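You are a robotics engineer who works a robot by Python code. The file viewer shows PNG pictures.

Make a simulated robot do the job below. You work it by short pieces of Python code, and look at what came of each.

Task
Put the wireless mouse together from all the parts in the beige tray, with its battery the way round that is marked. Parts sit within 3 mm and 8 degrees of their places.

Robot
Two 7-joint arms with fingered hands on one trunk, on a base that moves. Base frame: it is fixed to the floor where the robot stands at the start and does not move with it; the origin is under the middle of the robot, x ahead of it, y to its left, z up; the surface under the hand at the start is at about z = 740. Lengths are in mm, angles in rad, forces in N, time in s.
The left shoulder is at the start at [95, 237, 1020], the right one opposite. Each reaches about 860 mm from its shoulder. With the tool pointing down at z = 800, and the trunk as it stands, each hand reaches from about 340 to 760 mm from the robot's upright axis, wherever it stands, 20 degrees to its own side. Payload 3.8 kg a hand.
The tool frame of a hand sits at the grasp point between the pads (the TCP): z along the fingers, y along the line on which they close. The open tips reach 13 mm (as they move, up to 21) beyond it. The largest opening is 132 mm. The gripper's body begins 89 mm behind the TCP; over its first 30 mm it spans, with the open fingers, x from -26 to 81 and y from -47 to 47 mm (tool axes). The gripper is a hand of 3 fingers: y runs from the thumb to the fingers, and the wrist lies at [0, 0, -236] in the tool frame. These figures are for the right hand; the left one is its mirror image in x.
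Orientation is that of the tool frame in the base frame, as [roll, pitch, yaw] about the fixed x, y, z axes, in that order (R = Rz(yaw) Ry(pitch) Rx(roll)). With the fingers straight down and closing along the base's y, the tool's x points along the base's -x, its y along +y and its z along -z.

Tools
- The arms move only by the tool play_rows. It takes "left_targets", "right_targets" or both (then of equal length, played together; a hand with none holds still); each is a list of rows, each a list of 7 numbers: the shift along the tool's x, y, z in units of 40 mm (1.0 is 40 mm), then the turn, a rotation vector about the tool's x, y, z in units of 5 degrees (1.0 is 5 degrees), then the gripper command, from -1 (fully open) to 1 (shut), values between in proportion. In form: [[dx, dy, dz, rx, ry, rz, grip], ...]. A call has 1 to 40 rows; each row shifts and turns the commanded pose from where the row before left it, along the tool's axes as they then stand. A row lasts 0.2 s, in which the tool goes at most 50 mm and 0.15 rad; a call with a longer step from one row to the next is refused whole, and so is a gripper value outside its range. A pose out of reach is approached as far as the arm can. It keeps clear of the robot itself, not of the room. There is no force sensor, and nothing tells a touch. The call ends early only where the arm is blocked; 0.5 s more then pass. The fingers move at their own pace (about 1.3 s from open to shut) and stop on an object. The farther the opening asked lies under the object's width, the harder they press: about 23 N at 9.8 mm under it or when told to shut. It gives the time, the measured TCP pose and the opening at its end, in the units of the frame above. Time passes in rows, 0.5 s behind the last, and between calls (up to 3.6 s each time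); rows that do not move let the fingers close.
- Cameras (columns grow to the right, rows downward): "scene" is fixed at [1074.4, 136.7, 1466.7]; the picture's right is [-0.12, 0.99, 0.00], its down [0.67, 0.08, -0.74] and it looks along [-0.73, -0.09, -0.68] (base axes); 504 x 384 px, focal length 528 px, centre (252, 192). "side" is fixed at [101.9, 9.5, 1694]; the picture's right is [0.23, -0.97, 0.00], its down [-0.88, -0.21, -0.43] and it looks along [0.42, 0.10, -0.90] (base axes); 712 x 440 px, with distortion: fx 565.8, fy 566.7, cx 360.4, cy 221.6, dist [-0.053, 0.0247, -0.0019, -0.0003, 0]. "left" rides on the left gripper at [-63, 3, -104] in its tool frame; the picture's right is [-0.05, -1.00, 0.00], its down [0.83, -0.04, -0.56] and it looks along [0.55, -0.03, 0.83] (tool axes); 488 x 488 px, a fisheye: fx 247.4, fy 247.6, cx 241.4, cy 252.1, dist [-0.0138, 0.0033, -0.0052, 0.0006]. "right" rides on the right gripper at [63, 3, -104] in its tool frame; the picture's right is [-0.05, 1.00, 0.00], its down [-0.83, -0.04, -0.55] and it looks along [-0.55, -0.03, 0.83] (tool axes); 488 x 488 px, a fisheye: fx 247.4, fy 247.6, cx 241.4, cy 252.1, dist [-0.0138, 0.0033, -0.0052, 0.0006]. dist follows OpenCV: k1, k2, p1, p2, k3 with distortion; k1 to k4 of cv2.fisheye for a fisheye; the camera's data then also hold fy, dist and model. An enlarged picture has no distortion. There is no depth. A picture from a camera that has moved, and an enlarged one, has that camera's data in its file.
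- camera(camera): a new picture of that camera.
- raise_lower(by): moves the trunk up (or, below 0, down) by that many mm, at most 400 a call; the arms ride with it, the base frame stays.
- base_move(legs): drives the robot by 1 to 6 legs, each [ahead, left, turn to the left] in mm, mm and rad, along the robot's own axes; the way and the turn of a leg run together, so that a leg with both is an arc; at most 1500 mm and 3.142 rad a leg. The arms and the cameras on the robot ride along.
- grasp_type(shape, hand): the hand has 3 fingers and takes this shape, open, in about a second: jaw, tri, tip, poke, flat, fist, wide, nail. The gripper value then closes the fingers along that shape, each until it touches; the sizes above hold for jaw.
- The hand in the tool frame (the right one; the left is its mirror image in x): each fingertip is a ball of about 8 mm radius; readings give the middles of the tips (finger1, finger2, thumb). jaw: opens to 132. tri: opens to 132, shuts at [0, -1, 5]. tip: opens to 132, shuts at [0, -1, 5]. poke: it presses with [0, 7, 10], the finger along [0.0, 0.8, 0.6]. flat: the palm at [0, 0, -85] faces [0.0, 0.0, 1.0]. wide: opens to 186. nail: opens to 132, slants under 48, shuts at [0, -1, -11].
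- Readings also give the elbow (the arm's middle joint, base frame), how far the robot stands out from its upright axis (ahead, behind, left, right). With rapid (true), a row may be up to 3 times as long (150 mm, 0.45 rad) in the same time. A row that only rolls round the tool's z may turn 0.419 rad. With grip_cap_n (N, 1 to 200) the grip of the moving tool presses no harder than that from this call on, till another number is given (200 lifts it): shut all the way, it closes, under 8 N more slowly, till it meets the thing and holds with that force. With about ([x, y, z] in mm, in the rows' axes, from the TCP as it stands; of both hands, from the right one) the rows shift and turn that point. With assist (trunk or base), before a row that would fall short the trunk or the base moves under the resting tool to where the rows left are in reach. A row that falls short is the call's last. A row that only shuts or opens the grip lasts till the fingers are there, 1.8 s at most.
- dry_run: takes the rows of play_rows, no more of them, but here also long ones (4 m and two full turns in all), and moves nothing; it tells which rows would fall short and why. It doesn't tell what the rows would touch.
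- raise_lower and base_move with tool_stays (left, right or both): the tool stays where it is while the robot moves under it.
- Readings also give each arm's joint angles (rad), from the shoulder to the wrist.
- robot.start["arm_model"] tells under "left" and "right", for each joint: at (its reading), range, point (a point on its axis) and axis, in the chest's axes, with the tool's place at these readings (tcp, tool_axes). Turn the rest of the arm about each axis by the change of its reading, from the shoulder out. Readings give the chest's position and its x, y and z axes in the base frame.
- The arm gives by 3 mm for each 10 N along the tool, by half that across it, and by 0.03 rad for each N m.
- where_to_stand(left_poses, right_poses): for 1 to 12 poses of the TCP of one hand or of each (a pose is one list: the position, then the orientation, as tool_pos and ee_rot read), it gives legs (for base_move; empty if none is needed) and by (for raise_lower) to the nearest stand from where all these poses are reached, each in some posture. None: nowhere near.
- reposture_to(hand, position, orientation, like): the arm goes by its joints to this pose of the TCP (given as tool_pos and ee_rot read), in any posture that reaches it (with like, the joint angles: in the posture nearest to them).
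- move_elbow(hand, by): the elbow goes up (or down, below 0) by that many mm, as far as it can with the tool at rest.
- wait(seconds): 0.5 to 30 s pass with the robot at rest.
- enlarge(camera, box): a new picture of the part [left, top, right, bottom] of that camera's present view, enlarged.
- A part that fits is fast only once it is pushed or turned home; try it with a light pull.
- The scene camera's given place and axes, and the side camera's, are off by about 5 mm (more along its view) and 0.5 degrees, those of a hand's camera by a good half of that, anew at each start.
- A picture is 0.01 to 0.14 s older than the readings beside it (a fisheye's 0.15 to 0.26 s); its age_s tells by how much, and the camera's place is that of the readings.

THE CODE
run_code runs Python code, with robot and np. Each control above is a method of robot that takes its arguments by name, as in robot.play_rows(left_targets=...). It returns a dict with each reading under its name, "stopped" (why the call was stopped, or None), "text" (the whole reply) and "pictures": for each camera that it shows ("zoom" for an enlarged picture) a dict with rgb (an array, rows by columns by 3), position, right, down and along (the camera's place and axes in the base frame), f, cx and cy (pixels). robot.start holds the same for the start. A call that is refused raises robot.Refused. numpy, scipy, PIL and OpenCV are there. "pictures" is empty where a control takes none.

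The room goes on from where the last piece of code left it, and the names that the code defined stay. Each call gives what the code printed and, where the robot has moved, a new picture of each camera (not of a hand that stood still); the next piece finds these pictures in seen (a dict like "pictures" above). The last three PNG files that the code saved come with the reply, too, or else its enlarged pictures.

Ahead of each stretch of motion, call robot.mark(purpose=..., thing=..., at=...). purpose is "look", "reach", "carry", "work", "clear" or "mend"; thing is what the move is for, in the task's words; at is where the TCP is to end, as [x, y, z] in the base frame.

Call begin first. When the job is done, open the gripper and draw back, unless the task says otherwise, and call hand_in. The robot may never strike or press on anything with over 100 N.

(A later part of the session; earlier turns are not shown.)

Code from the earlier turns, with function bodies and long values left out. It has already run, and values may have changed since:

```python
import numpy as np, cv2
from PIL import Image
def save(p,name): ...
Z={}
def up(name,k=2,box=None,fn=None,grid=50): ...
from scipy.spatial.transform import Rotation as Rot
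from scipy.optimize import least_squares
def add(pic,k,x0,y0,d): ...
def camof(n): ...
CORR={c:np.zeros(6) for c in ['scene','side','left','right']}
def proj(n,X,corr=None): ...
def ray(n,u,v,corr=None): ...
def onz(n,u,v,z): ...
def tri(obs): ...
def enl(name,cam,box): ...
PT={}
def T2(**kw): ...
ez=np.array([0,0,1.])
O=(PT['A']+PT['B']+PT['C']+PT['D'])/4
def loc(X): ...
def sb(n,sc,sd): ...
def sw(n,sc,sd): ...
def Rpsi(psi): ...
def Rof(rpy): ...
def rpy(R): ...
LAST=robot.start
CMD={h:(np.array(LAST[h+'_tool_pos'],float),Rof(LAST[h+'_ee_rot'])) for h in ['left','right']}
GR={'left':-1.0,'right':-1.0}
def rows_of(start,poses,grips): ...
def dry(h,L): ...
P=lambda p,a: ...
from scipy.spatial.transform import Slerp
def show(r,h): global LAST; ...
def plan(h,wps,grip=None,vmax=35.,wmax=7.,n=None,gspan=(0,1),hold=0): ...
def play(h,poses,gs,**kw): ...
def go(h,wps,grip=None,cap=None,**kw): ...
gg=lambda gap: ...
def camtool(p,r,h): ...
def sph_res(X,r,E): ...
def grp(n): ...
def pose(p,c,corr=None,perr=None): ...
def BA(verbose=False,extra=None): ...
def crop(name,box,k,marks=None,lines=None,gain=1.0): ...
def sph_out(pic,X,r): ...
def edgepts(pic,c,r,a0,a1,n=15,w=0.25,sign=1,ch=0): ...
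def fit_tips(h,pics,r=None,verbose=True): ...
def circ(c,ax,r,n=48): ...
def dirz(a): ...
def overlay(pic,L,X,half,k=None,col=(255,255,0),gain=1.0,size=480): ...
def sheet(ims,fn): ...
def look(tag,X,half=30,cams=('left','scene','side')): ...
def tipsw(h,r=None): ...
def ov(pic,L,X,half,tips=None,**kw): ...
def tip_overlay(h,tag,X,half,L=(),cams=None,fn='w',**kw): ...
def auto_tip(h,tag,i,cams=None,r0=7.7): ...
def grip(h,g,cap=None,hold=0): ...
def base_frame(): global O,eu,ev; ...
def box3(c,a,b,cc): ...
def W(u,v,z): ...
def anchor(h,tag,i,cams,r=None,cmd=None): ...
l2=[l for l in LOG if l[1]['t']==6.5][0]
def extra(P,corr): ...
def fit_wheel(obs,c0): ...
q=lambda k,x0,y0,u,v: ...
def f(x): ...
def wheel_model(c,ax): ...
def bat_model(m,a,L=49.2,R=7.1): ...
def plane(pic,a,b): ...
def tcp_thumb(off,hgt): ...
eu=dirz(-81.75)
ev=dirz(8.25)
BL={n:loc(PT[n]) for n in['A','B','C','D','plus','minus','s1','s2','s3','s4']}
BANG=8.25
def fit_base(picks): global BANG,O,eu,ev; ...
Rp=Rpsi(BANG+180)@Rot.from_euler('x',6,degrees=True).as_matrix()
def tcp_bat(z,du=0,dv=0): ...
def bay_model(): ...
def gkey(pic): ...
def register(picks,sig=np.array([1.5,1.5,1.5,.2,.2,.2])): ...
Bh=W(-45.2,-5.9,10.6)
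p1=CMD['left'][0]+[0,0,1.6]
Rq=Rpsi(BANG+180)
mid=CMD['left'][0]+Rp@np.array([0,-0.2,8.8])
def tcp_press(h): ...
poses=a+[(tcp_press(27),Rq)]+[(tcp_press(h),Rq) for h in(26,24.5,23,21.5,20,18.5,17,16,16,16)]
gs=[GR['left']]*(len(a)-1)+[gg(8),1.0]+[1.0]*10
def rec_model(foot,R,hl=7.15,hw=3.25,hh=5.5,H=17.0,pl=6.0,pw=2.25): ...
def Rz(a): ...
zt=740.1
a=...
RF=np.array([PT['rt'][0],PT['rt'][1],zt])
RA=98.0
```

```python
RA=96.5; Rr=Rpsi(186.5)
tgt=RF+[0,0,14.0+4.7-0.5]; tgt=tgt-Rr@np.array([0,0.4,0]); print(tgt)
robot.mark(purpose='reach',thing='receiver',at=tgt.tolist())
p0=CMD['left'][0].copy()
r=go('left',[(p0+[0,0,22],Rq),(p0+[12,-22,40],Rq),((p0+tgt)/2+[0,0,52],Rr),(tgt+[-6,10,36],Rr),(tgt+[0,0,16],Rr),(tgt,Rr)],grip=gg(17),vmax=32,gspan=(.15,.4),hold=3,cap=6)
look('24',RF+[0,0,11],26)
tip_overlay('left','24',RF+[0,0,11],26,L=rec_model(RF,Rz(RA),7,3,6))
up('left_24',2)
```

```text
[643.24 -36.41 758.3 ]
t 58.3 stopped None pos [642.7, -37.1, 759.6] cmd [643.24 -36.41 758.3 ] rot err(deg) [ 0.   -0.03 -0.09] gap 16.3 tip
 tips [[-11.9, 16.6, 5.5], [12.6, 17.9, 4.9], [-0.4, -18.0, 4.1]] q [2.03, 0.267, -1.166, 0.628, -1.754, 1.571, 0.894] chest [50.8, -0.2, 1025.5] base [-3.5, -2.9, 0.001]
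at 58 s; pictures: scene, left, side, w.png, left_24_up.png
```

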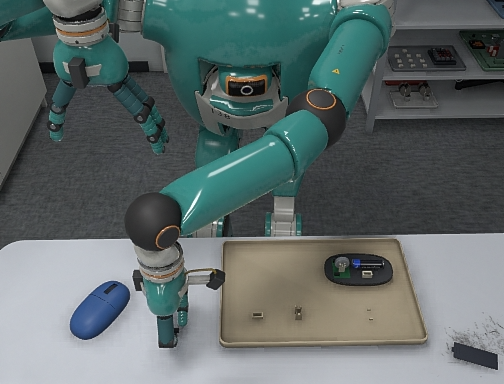

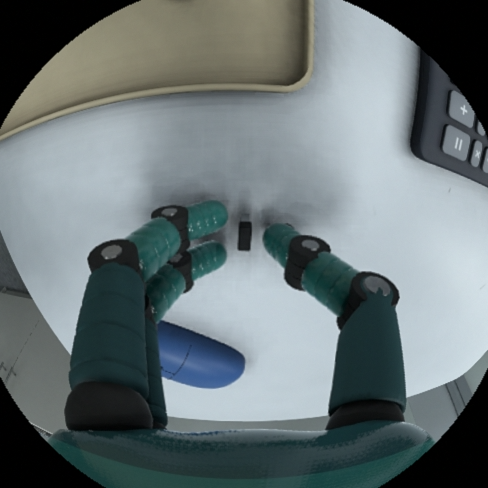

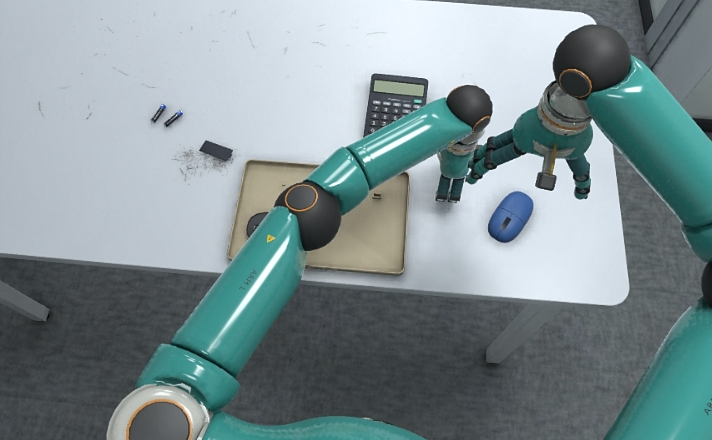

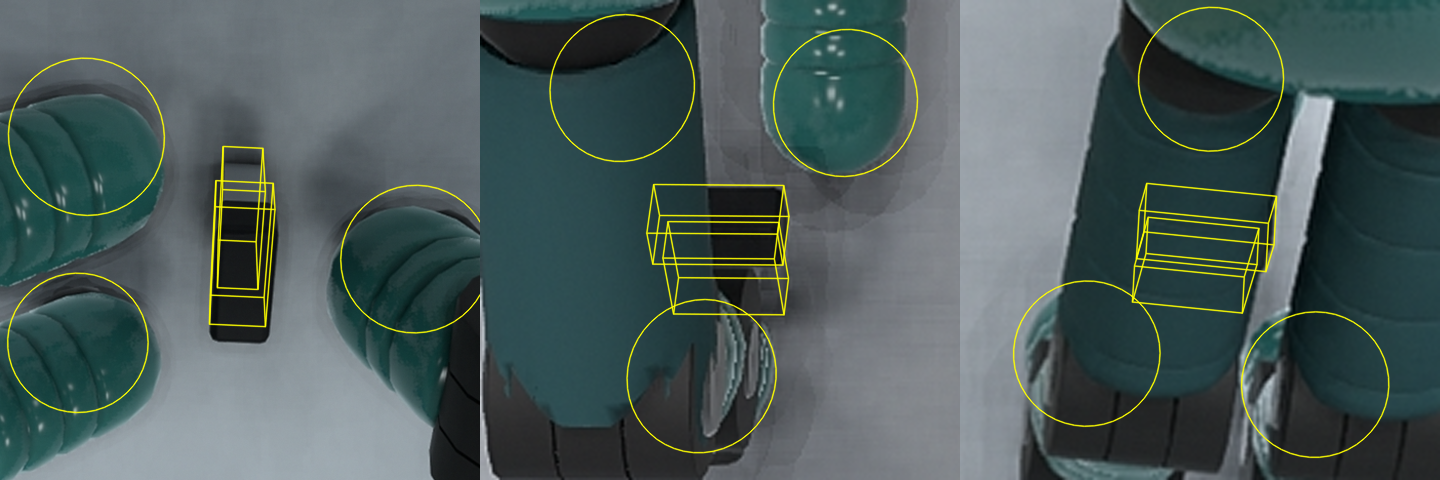

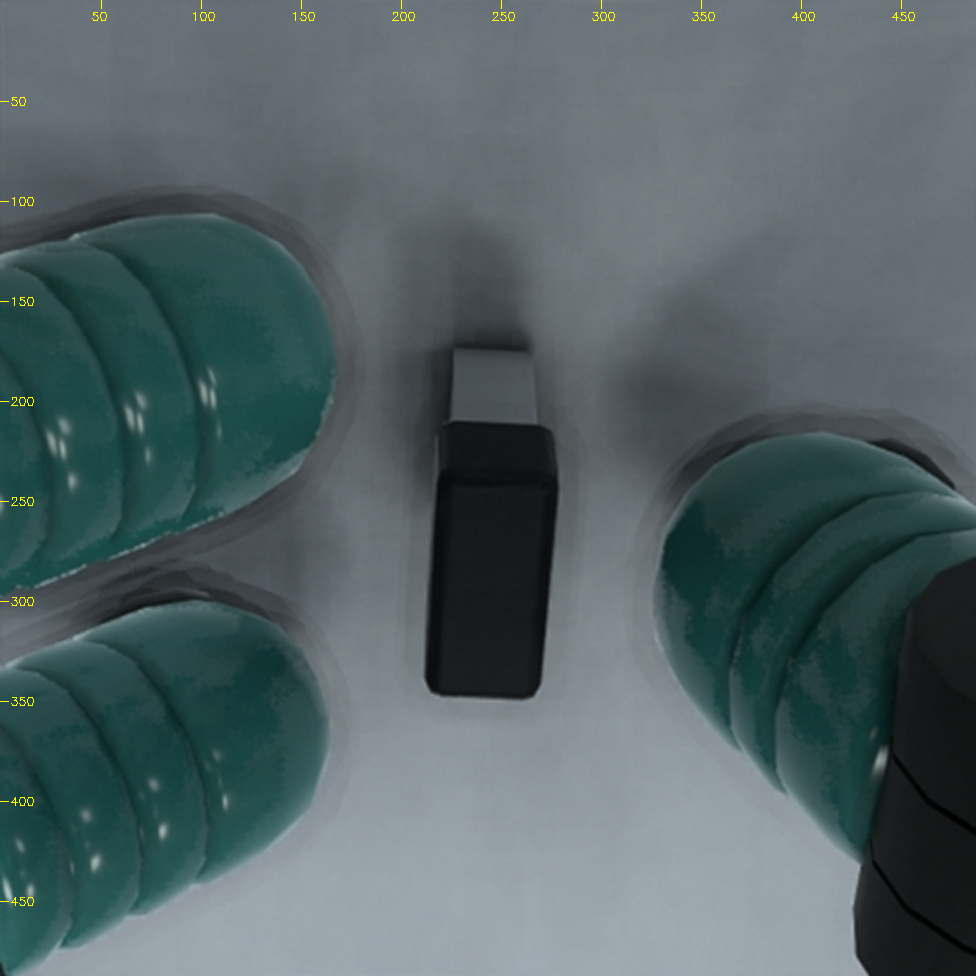

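```python
MT={'left':np.array([[-0.0505,-0.9987,-0.0019],[0.8311,-0.0409,-0.5545],[0.5537,-0.0295,0.8322]]),'right':np.array([[-0.0501,0.9988,-0.0005],[-0.8314,-0.0419,-0.5542],[-0.5534,-0.0274,0.8324]])}
CORR['tool']=CORR['left'].copy()
def astool(pic,h='left'):
    p=dict(Z[pic]); p.pop('M',None); p.update(position=np.array([-63. if h=='left' else 63.,3,-104]),right=MT[h][0],down=MT[h][1],along=MT[h][2]); n='tool_'+pic; Z[n]=p; return n
def tool_tips(pic,r):
    n=astool(pic); out=[]
    for i,t in enumerate(r['left_fingertips']):
        X=np.array([(-12,12,0)[i],t[1],(5.2,5.2,4.3)[i]],float); r0=7.6 if i<2 else 8.0; dl=np.array([0,-.75,.66]) if i<2 else np.array([0,.45,.89])
        for it in range(2):
            cc=proj(n,X); o,M=pose(Z[n],'tool'); rr=r0*Z[n]['f']/((X-o)@M[:,2]); dd=proj(n,X+dl)-cc; a=np.degrees(np.arctan2(dd[1],dd[0]))
            E={n:edgepts(n,cc,rr,a-65,a+65,n=14,w=.35 if it==0 else .15)}
            s=least_squares(lambda x:sph_res(X+[x[0],x[1],0],r0,E),[0,0],loss='cauchy',f_scale=.15); X=X+[s.x[0],s.x[1],0]
        out.append(X); print(pic,i,X,'reading',t,np.median(abs(s.fun)).round(2))
    return out
tool_tips('left_24',LAST); tool_tips('left_2',l2[1])
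n='tool_left_24'
for z in(0.5,1.5,2.5):
    print('top z',z,[onz(n,u/2,v/2,z) for u,v in[(440,478),(559,483),(541,699),(424,695)]])
    print('   foot',[onz(n,u/2,v/2,z+17) for u,v in[(453,348),(532,351)]])
enl('scene_24b','scene',[316,237,400,301]); up('scene_24b',3,[20,80,480,330],grid=20)
```

```text
left_24 0 [-10.91  16.64   5.2 ] reading [-11.9, 16.6, 5.5] 0.09
left_24 1 [11.98 16.47  5.2 ] reading [12.6, 17.9, 4.9] 0.1
left_24 2 [  0.08 -16.71   4.3 ] reading [-0.4, -18.0, 4.1] 0.23
left_2 0 [-10.66  23.22   5.2 ] reading [-12.0, 23.0, 5.4] 0.05
left_2 1 [12.44 23.04  5.2 ] reading [11.5, 23.3, 5.5] 0.06
left_2 2 [  0.05 -22.98   4.3 ] reading [-0.9, -23.7, 4.8] 0.09
top z 0.5 [array([-7.5 ,  3.34,  0.5 ]), array([-7.52, -2.68,  0.5 ]), array([ 5.57, -2.69,  0.5 ]), array([5.64, 3.6 , 0.5 ])]
   foot [array([-6.9 ,  2.71, 17.5 ]), array([-6.94, -1.79, 17.5 ])]
top z 1.5 [array([-6.97,  3.33,  1.5 ]), array([-6.99, -2.76,  1.5 ]), array([ 6.23, -2.77,  1.5 ]), array([6.29, 3.59, 1.5 ])]
   foot [array([-6.44,  2.7 , 18.5 ]), array([-6.48, -1.84, 18.5 ])]
top z 2.5 [array([-6.44,  3.31,  2.5 ]), array([-6.47, -2.83,  2.5 ]), array([ 6.88, -2.84,  2.5 ]), array([6.95, 3.57, 2.5 ])]
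   foot [array([-5.98,  2.68, 19.5 ]), array([-6.03, -1.9 , 19.5 ])]
scene_24b 6.00 times; (384, 504, 3)
at 58 s; pictures: scene_24b_up.png
```

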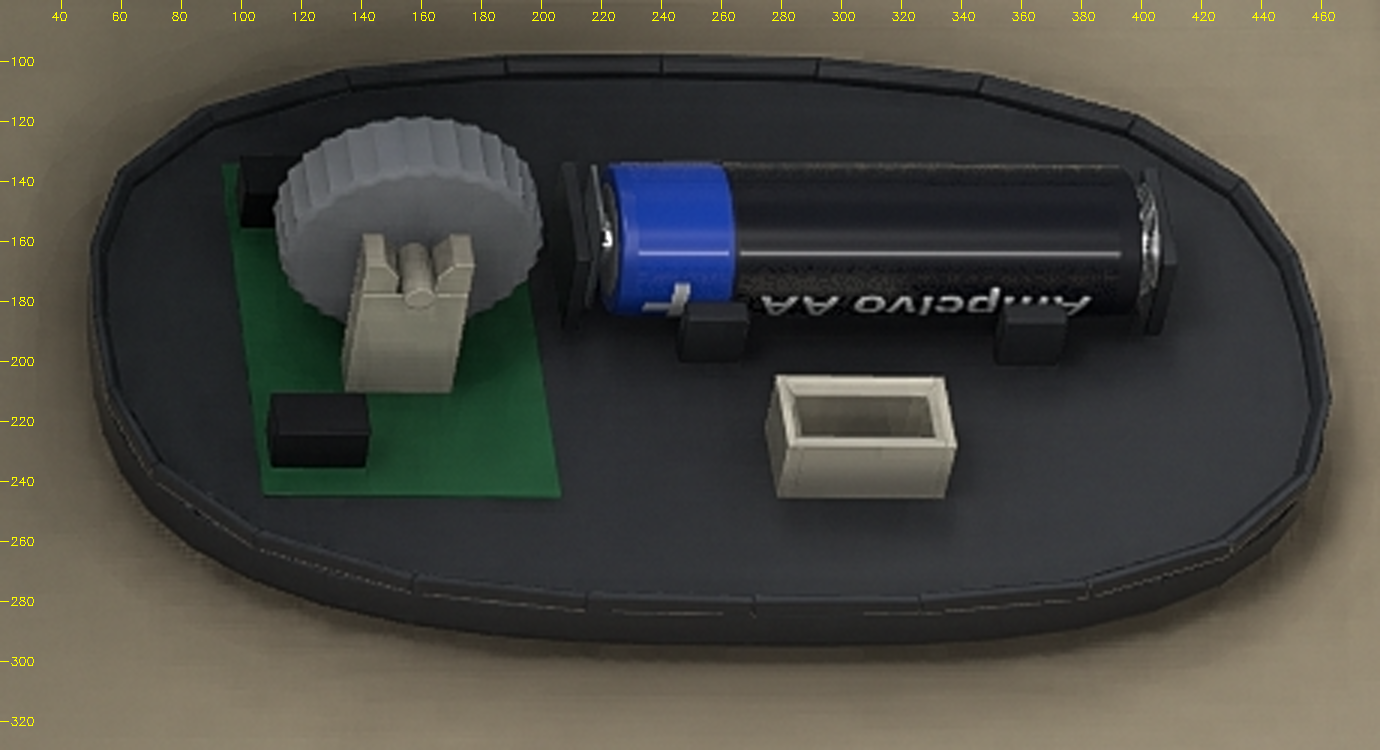

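```python
fit_base([('scene_24b',3,20,80,dict(A=(560,497),B=(264,495),C=(222,164),s1=(957,446),s2=(788,446),s3=(777,375),s4=(945,377)))])
p=CMD['left'][0]+Rr@np.array([-0.3,-0.9,0.2])
r=play('left',[(p,Rr)]*6,[GR['left'],GR['left'],1,1,1,1],grip_cap_n=5)
look('25',RF+[0,0,11],26)
up('left_25',2)
```

```text
base [487.53 219.63 752.25] 6.277773360705446 moved [0.83 6.01 0.  ] res 0.78
t 60.1 stopped None pos [644.0, -35.3, 759.8] cmd [644.1  -36.01 758.1 ] rot err(deg) [ 0.   -0.03 -0.09] gap 0.1 tip
 tips [[-12.3, 8.9, 6.2], [12.1, 5.7, 4.6], [0.7, -7.3, 3.7]] q [2.032, 0.262, -1.166, 0.609, -1.754, 1.569, 0.883] chest [50.7, -0.2, 1025.5] base [-3.5, -2.9, 0.001]
at 60 s; pictures: scene, left, side, left_25_up.png
```

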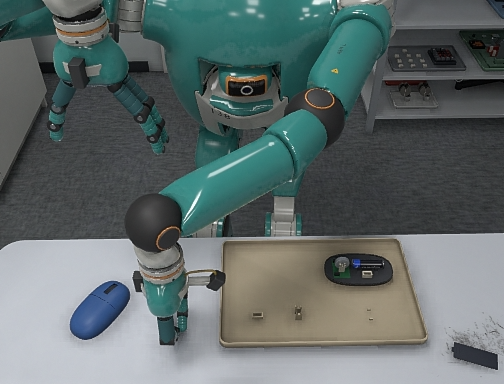

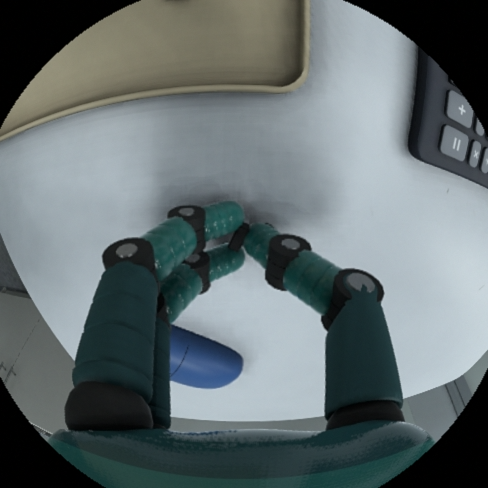

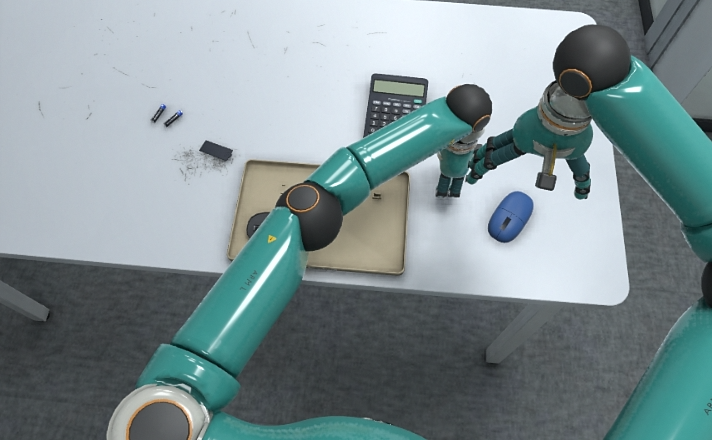

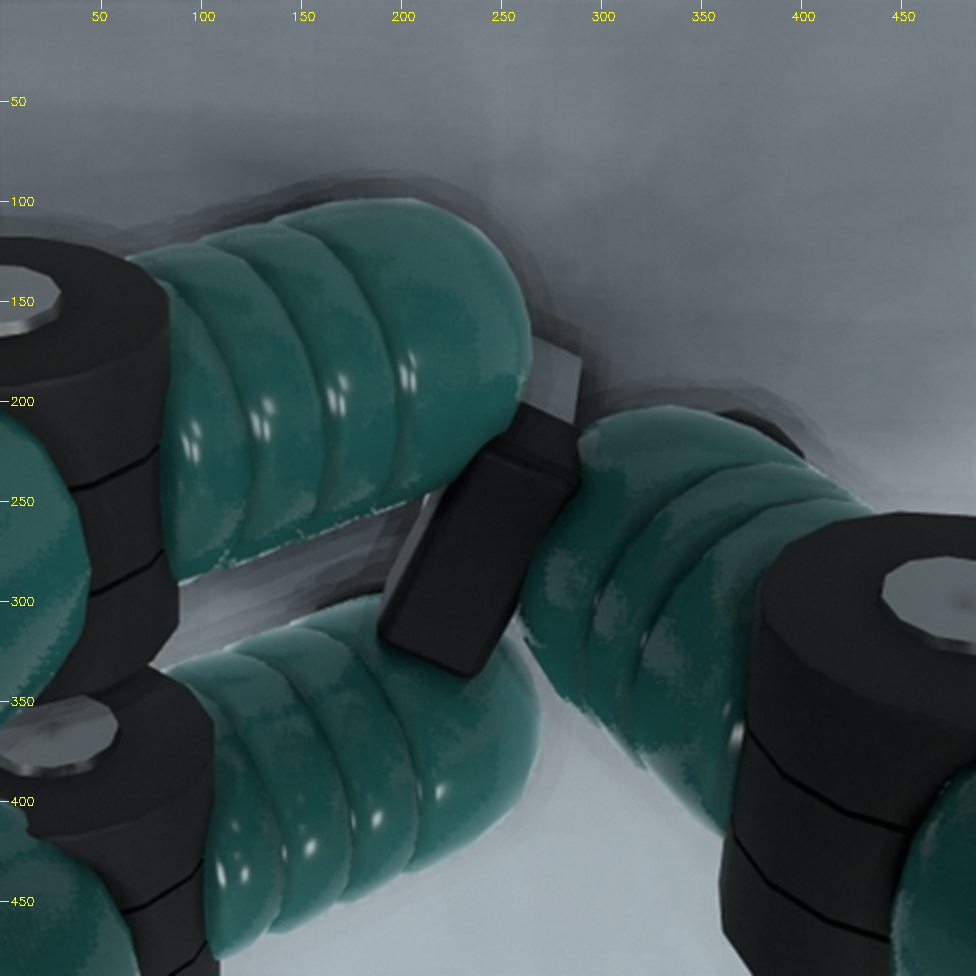

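```python
r=robot.wait(seconds=0.6); show(r,'left')
look('26',RF+[0,0,11],18)
up('left_26',2)
sheet([overlay(c+'_26',[],RF+[0,0,11],22,gain=1.5) for c in['scene','side']],'w')
```

```text
t 60.7 stopped None pos [644.0, -35.3, 759.8] cmd [644.1  -36.01 758.1 ] rot err(deg) [ 0.   -0.03 -0.09] gap 0.1 tip
 tips [[-12.3, 8.9, 6.2], [11.7, 7.3, 5.2], [0.7, -7.3, 3.7]] q [2.032, 0.262, -1.166, 0.609, -1.754, 1.569, 0.883] chest [50.8, -0.2, 1025.5] base [-3.5, -2.9, 0.001]
at 61 s; pictures: scene, side, left_26_up.png, w.png
```

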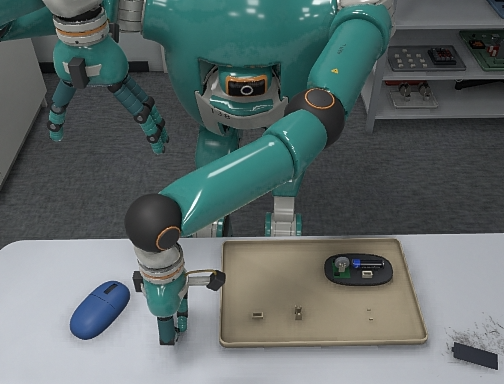

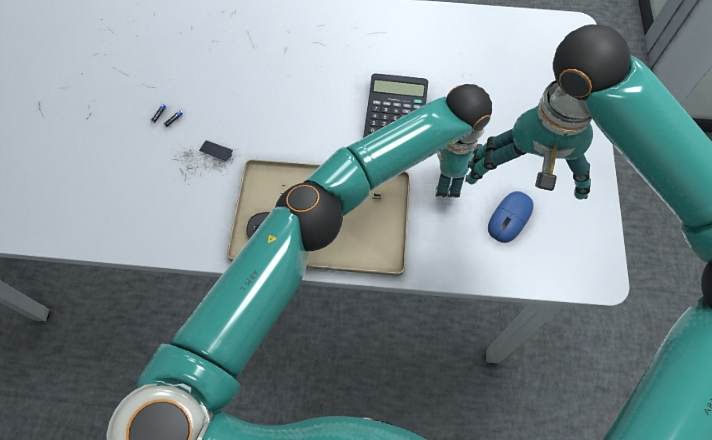

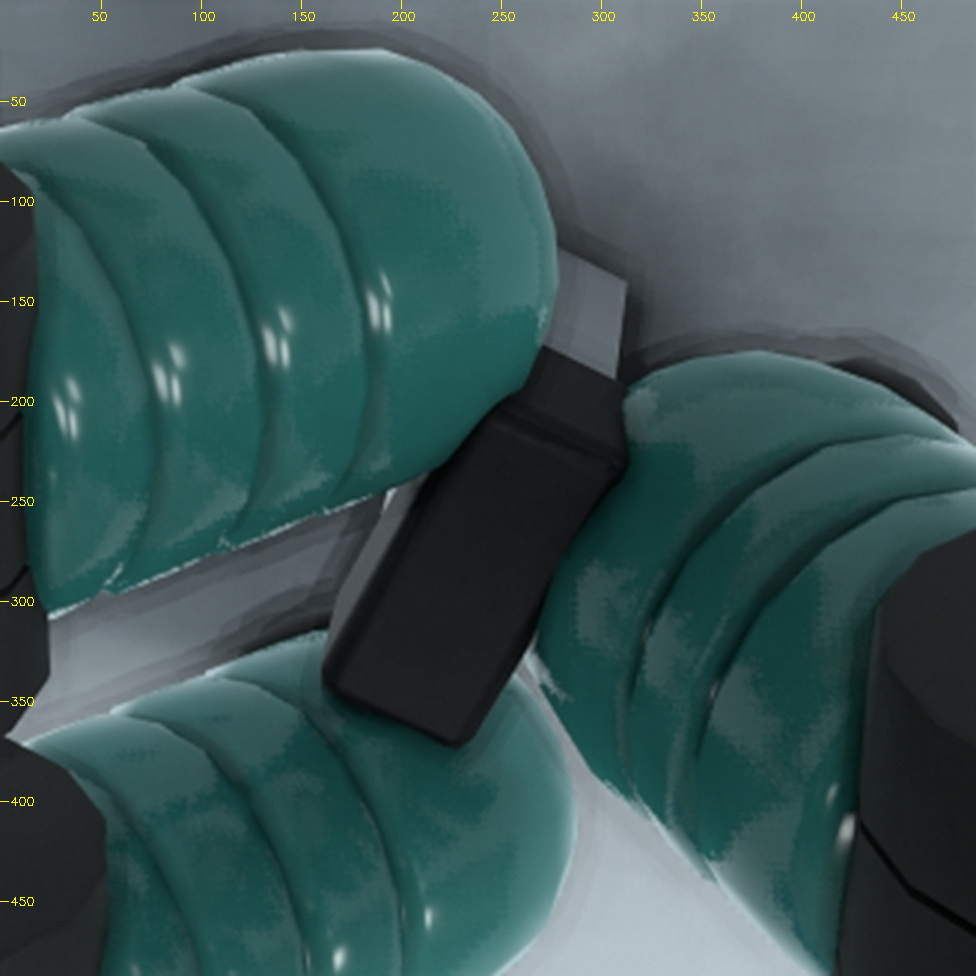

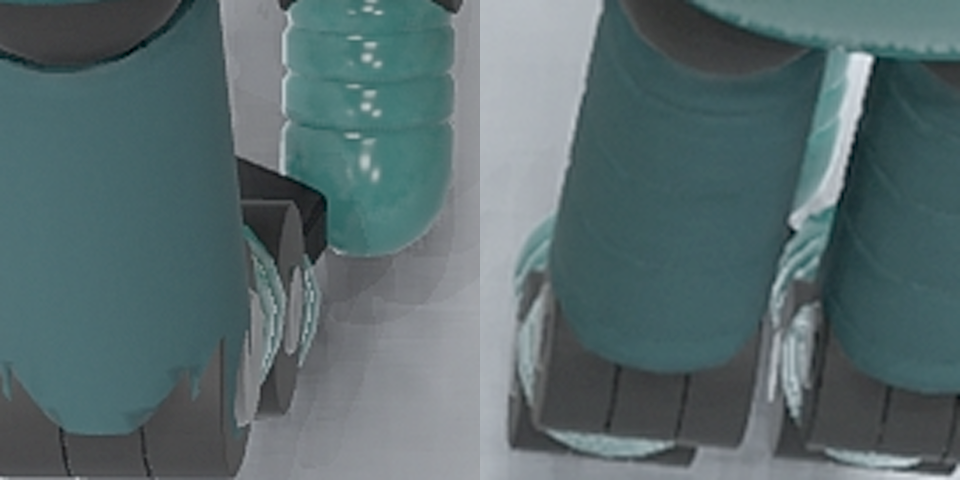

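```python
def fit_rec(pic,picks,lines,x0,sig):
    n=astool(pic)
    def RR(x): return Rot.from_euler('zxy',x[3:],degrees=True).as_matrix()@np.diag([1,1,-1.])   # a,b,c(up) in tool axes
    def f(x):
        R=RR(x); r=[(proj(n,x[:3]+R@np.array(L))-np.array(uv)/2)/w for L,uv,w in picks]
        for L1,L2,uv in lines:
            a,b=proj(n,x[:3]+R@np.array(L1)),proj(n,x[:3]+R@np.array(L2)); d=(b-a)/np.linalg.norm(b-a); e=np.array(uv)/2-a; r.append([(d[0]*e[1]-d[1]*e[0])/.7])
        return np.concatenate(r+[(x-x0)/sig])
    s=least_squares(f,x0); print('foot',s.x[:3],'yaw,rx,ry',s.x[3:],'sd',np.sqrt(np.diag(np.linalg.inv(s.jac.T@s.jac))),'\nres',s.fun.round(1))
    return s.x[:3],RR(s.x),n
picks=[((-6,-2.25,0),(627,283),1),((6.7,2.7,16.8),(325,680),2),((6.7,-2.7,16.8),(457,746),2),((-6.7,-2.8,16.6),(628,462),3)]
lines=[((-6,-2.25,0),(-6,2.25,0),(557,246)),((-6,-2.25,0),(-6,-2.25,11),(617,375)),((-6.9,3,11.1),(-6.9,-3,11.1),(545,348)),((-6.9,3,11.1),(-6.9,-3,11.1),(615,381)),((-7,2.9,16.7),(7,2.9,16.7),(420,490)),((-7,-2.9,16.7),(7,-2.9,16.7),(520,652))]
rf,rR,n=fit_rec('left_26',picks,lines,np.array([0,1,19.2,22,0,0.]),np.array([3,3,.5,10,8,8]))
Image.fromarray(crop(n,[100,80,380,400],3,lines=[(proj(n,l),(255,255,0)) for l in rec_model(rf,rR,7,3,6)],gain=1.6)).save('a.png')
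```

```text
foot [-0.08  1.87 18.83] yaw,rx,ry [22.74  5.66  1.65] sd [0.2  0.1  0.4  0.52 0.36 0.31] 
res [ 1.6 -0.2  0.3  1.6  0.1  0.3 -1.1 -0.2  0.5 -1.7  0.8  0.2  2.4 -1.9 -0.   0.3 -0.7  0.1  0.7  0.2]
at 61 s; pictures: a.png
```

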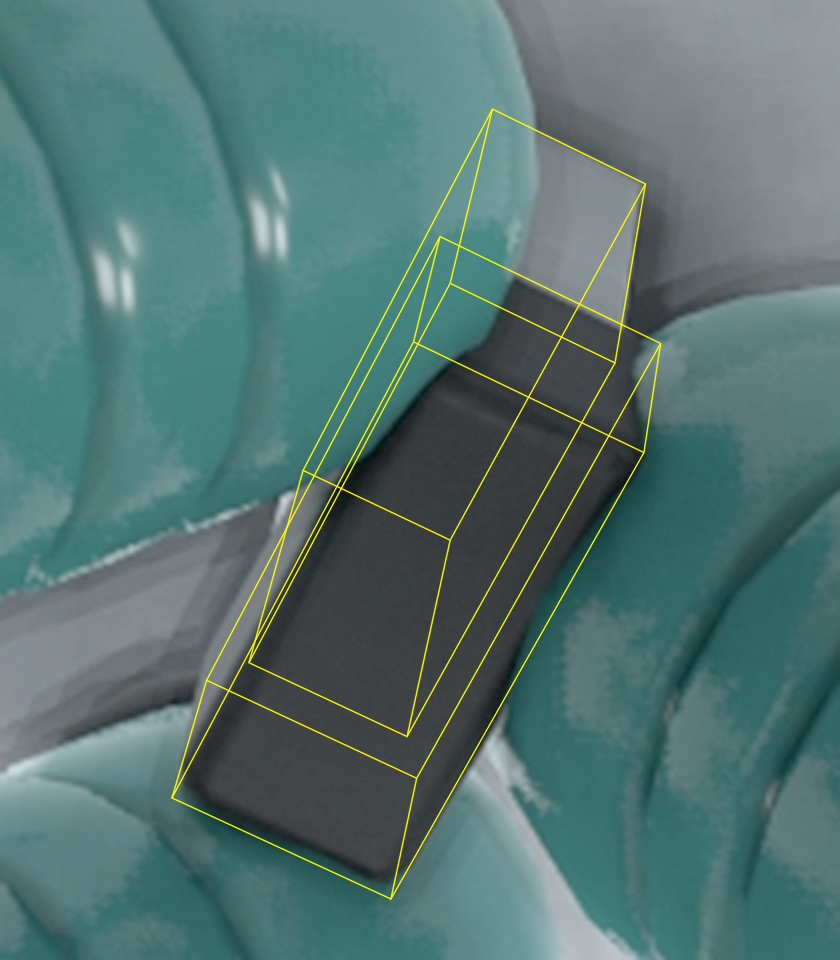

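```python
SL=np.mean([BL[k] for k in['s1','s2','s3','s4']],0); print(SL)
robot.mark(purpose='carry',thing='receiver',at=W(SL[0],SL[1],22).tolist())
p0=CMD['left'][0].copy()
r=go('left',[(p0+[0,0,26],Rr)],vmax=7,hold=2)
Z['left_27']=robot.enlarge(camera='left',box=[215,205,275,265])['pictures']['zoom']
n=astool('left_27'); 
Image.fromarray(crop(n,[0,0,488,488],2,lines=[(proj(n,l),(255,255,0)) for l in rec_model(rf,rR,7,3,6)],gain=1.6)).save('a.png')
Image.fromarray(crop(n,[0,0,488,488],2,gain=1.8)).save('b.png')
```

```text
[-42.11  15.68   7.72]
t 62.4 stopped None pos [643.3, -35.4, 783.8] cmd [644.1  -36.01 784.1 ] rot err(deg) [-0.    0.03 -0.09] gap 0.1 tip
 tips [[-12.3, 8.9, 6.2], [11.7, 7.3, 5.2], [0.7, -7.3, 3.7]] q [2.068, 0.278, -1.155, 0.627, -1.738, 1.607, 0.892] chest [50.8, -0.2, 1025.5] base [-3.5, -2.9, 0.001]
at 62 s; pictures: scene, left, side, a.png, b.png
```

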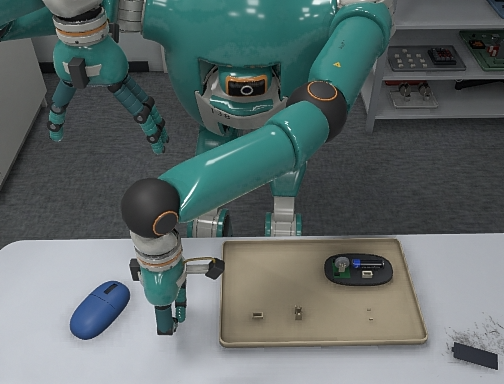

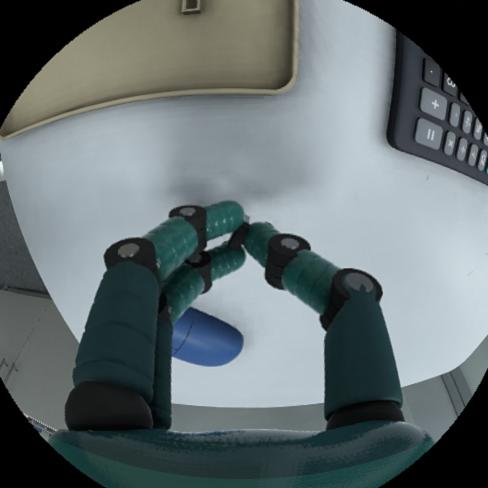

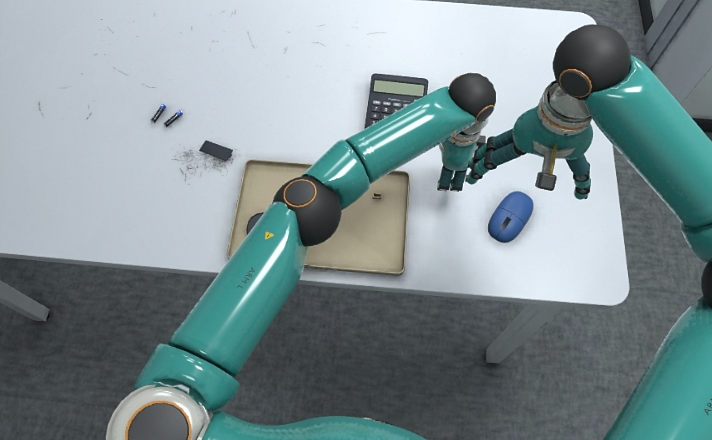

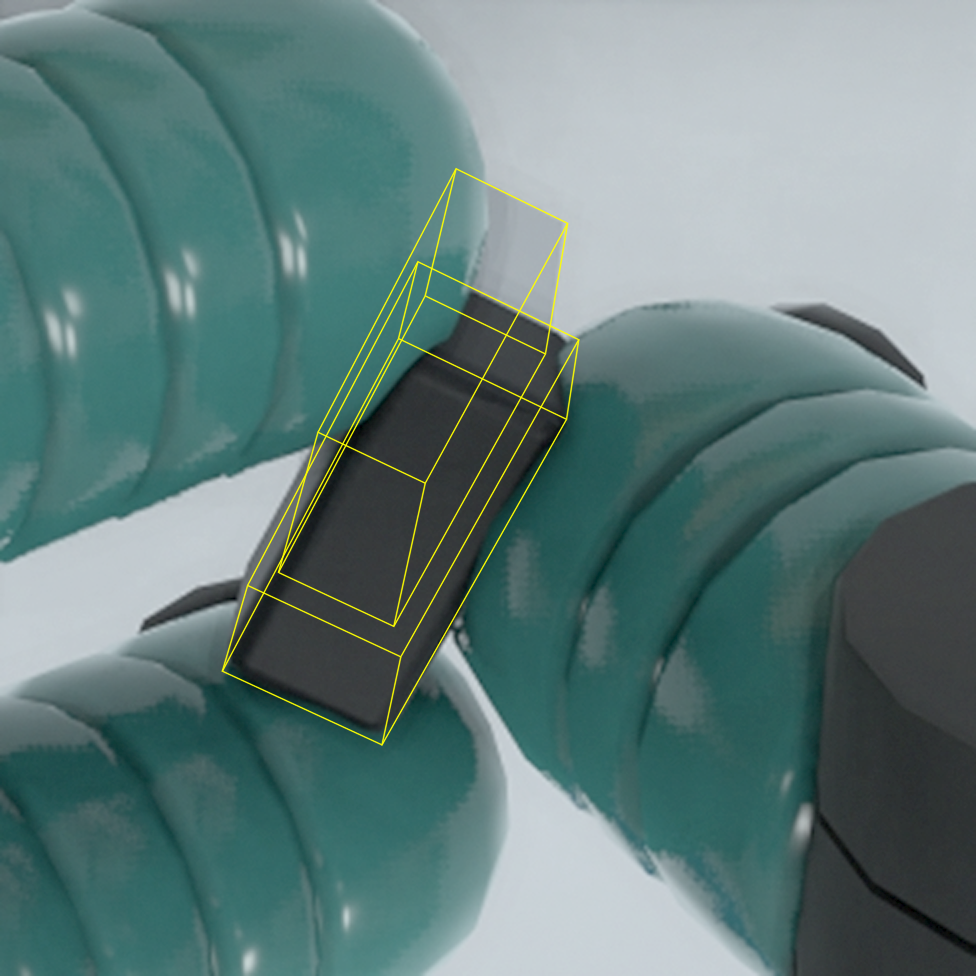

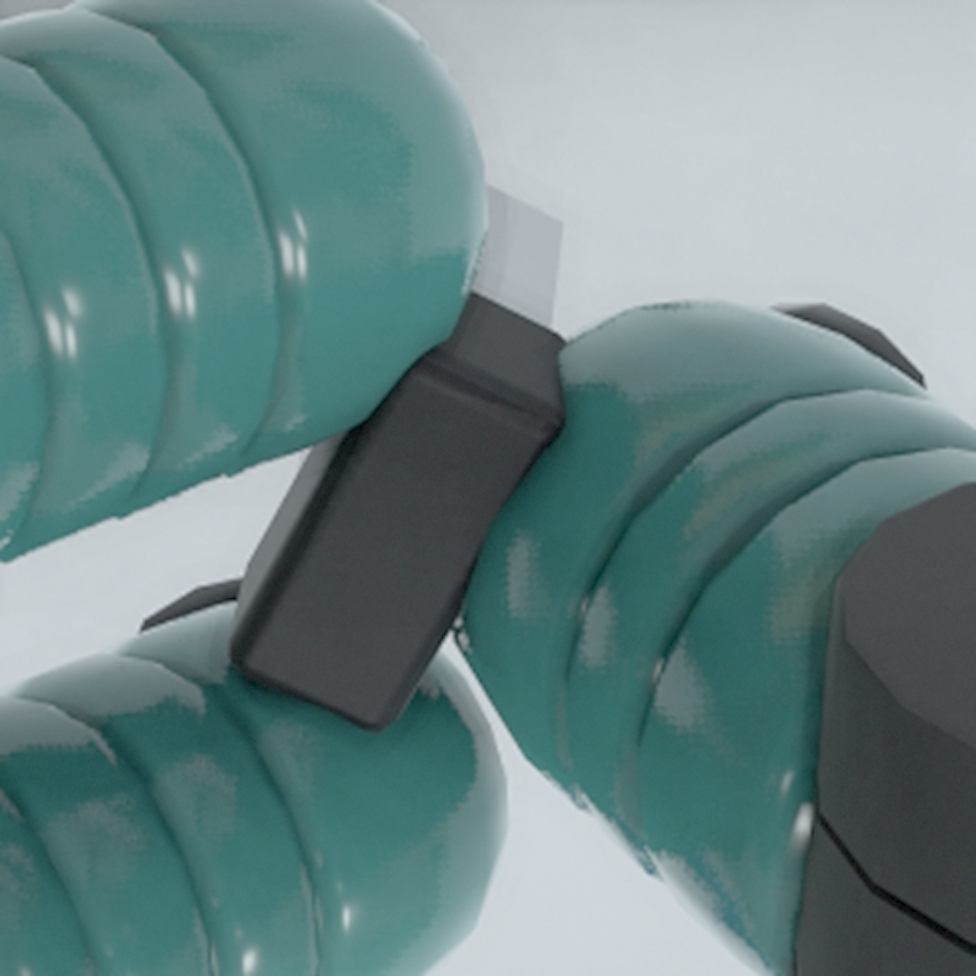

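```python
picks=[((-6,-2.25,0),(562,222),1),((6.7,2.7,16.8),(235,661),2),((6.7,-2.7,16.8),(379,727),2),((-6.7,-2.8,16.6),(563,425),3)]
lines=[((-6,-2.25,0),(-6,2.25,0),(490,186)),((-6,-2.25,0),(-6,-2.25,11),(553,322)),((-6.9,3,11.1),(-6.9,-3,11.1),(478,294)),((-6.9,3,11.1),(-6.9,-3,11.1),(555,333)),((-7,-2.9,16.7),(7,-2.9,16.7),(440,650)),
       ((-7,3,11.4),(7,3,11.4),(310,452)),((-7,3,11.4),(7,3,11.4),(243,580)),((-7,2.9,16.7),(7,2.9,16.7),(298,525))]
rf,rR,n=fit_rec('left_27',picks,lines,np.array([0,1,19.0,22,0,0.]),np.array([3,3,.5,10,8,8]))
Image.fromarray(crop(n,[90,60,320,400],3,lines=[(proj(n,l),(255,255,0)) for l in rec_model(rf,rR,7,3,6)],gain=1.6)).save('a.png')
# receiver axes wanted in the base frame: a to the front, b toward the battery, c up
def hand_for_rec(h,du=0,dv=0):
    Rw=np.stack([eu,-ev,ez],1); Rh=Rw@rR.T
    return W(SL[0]+du,SL[1]+dv,h)-Rh@rf,Rh
hov,Rh=hand_for_rec(12.0); print(hov,np.linalg.det(Rh),np.degrees(rpy(Rh)),Rh)
```

```text
foot [-0.65  2.27 17.88] yaw,rx,ry [24.23  4.11  1.52] sd [0.18 0.06 0.37 0.34 0.29 0.29] 
res [-0.2 -0.1 -1.   1.2 -1.1  1.7  0.4 -0.7 -0.3 -1.4  0.5  0.7 -5.4  3.4  0.3  3.3 -0.2  0.4 -2.2  0.2  0.5  0.2]
[502.15 264.02 781.9 ] 1.0000000000000007 [175.89   1.52 -59.6 ] [[ 0.51 -0.86 -0.08]
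 [-0.86 -0.51 -0.01]
 [-0.03  0.07 -1.  ]]
at 62 s; pictures: a.png
```

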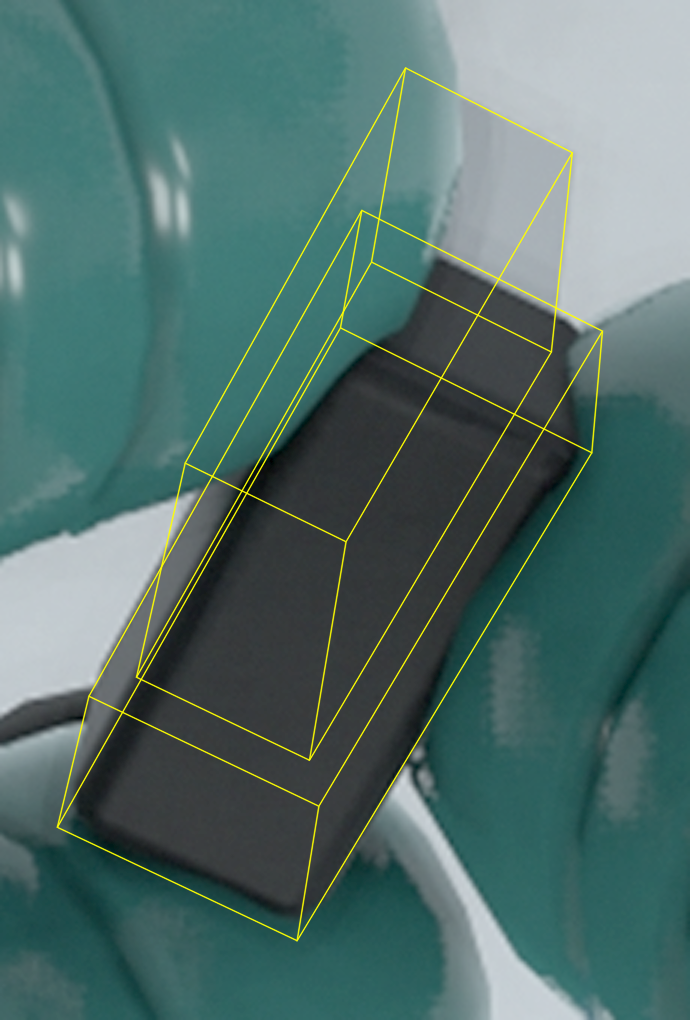

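```python
rf,rR,n=fit_rec('left_27',picks,lines,np.array([0,1,18.8,22,0,0.]),np.array([3,3,.1,10,8,8]))
hov,Rh=hand_for_rec(13.0); p0=CMD['left'][0].copy()
Rm=Slerp([0,1],Rot.from_matrix([Rr,Rh]))([.15,.6,.95]).as_matrix()
r=go('left',[(p0+[-10,22,18],Rm[0]),((p0+hov)/2+[0,0,34],Rm[1]),(hov+[6,-12,26],Rm[2]),(hov+[0,0,10],Rh),(hov,Rh)],vmax=26,hold=3)
Sx=W(SL[0],SL[1],12)
look('28',Sx,22)
F0=W(SL[0],SL[1],13.0); Rw=np.stack([eu,-ev,ez],1)
sheet([overlay(c+'_28',rec_model(F0,Rw,7,3,6)+bay_model()[-2:-1],Sx,20,gain=1.4) for c in['left','scene','side']],'w')
Image.fromarray(crop('left_28',[0,0,488,488],2,gain=1.4)).save('a.png')
Image.fromarray(crop('scene_28',[172,112,332,272],6,gain=1.4)).save('b.png')
```

```text
foot [-0.27  2.24 18.73] yaw,rx,ry [24.32  4.11  1.33] sd [0.07 0.06 0.1  0.33 0.29 0.28] 
res [-0.3 -0.1 -0.6  0.5 -1.   0.9  0.3 -0.7 -0.3 -1.5  0.3  0.5 -6.1  3.8  0.4  3.7 -0.1  0.4 -0.7  0.2  0.5  0.2]
t 66.9 stopped None pos [501.9, 265.2, 783.4] cmd [501.96 264.41 783.76] rot err(deg) [ 0.18 -0.1  -0.33] gap 0.1 tip
 tips [[-12.3, 8.9, 6.2], [11.7, 7.3, 5.2], [0.7, -7.3, 3.7]] q [1.593, 1.319, -0.953, 1.836, -1.539, 1.646, 1.421] chest [50.8, -0.2, 1025.5] base [-3.5, -2.9, 0.001]
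at 67 s; pictures: scene, left, side, w.png, a.png, b.png
```

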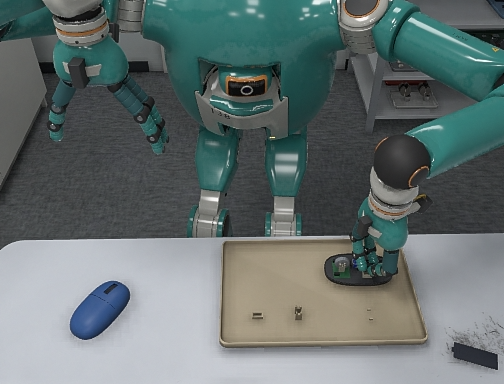

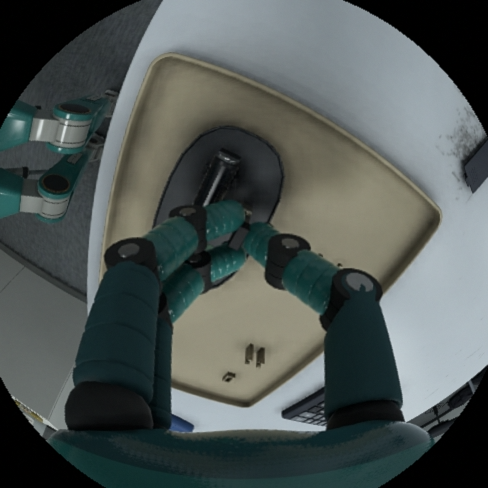

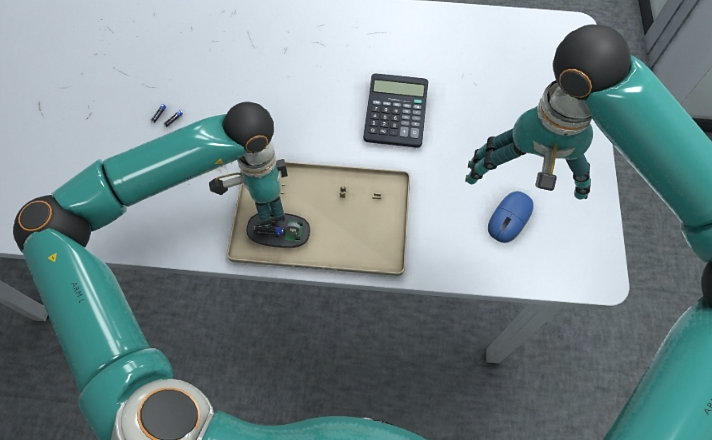

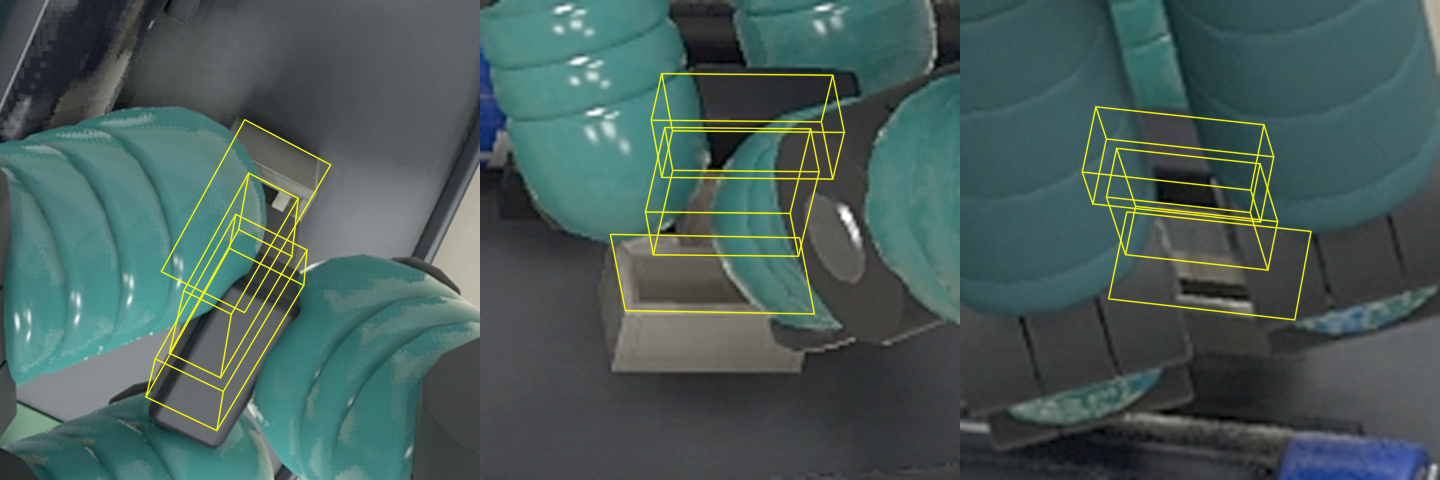

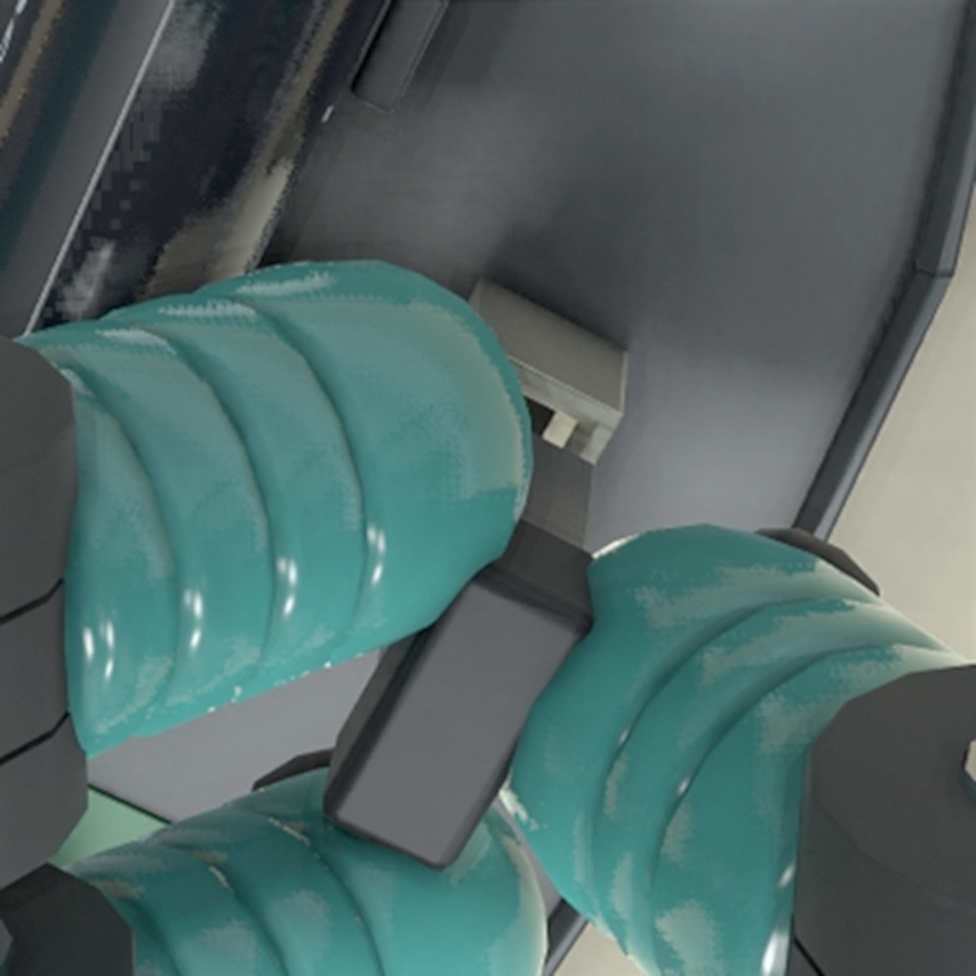

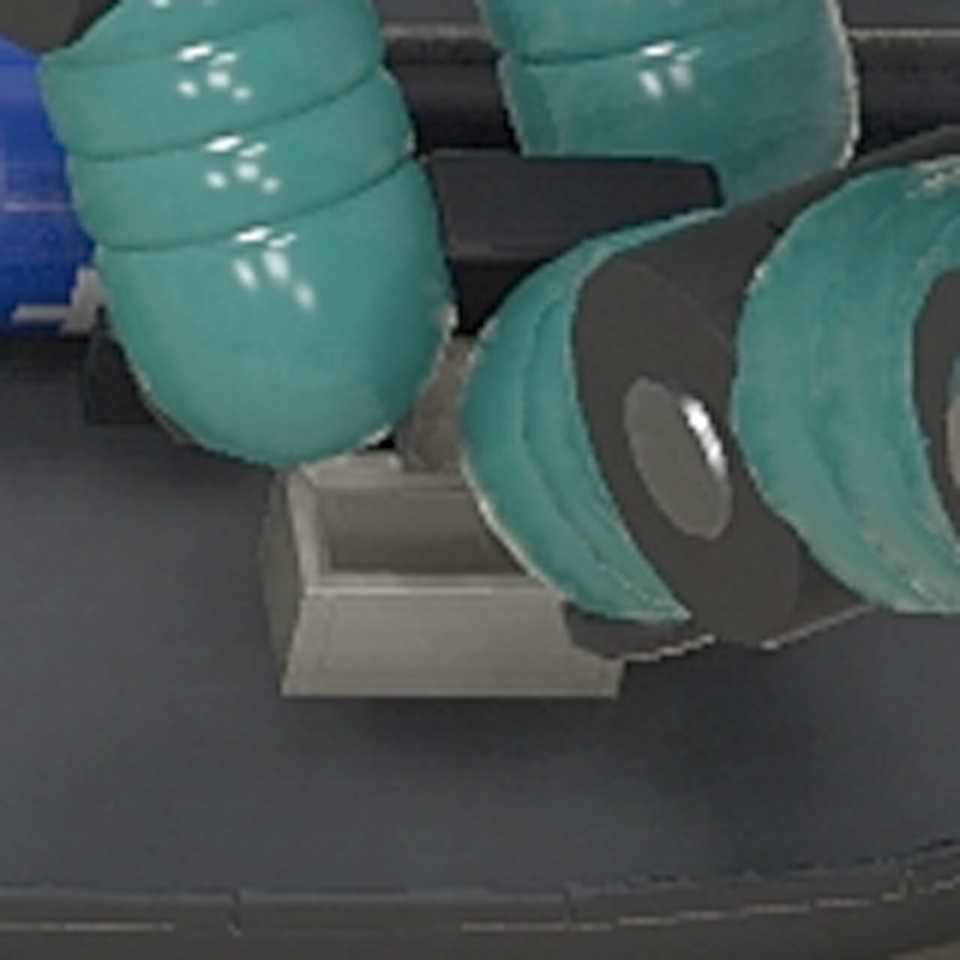

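```python
enl('left_28b','left',[165,120,295,240]); Image.fromarray(crop('left_28b',[0,0,488,488],2,gain=1.4,lines=[(proj('left_28b',l),(255,255,0)) for l in bay_model()])).save('a.png')
Image.fromarray(crop('left_28b',[0,0,488,488],2,gain=1.4)).save('c.png')
Image.fromarray(crop('side_28',[316,171,396,271],9,gain=1.6)).save('b.png')
```

```text
left_28b 3.27 times; (488, 488, 3)
at 67 s; pictures: a.png, c.png, b.png
```

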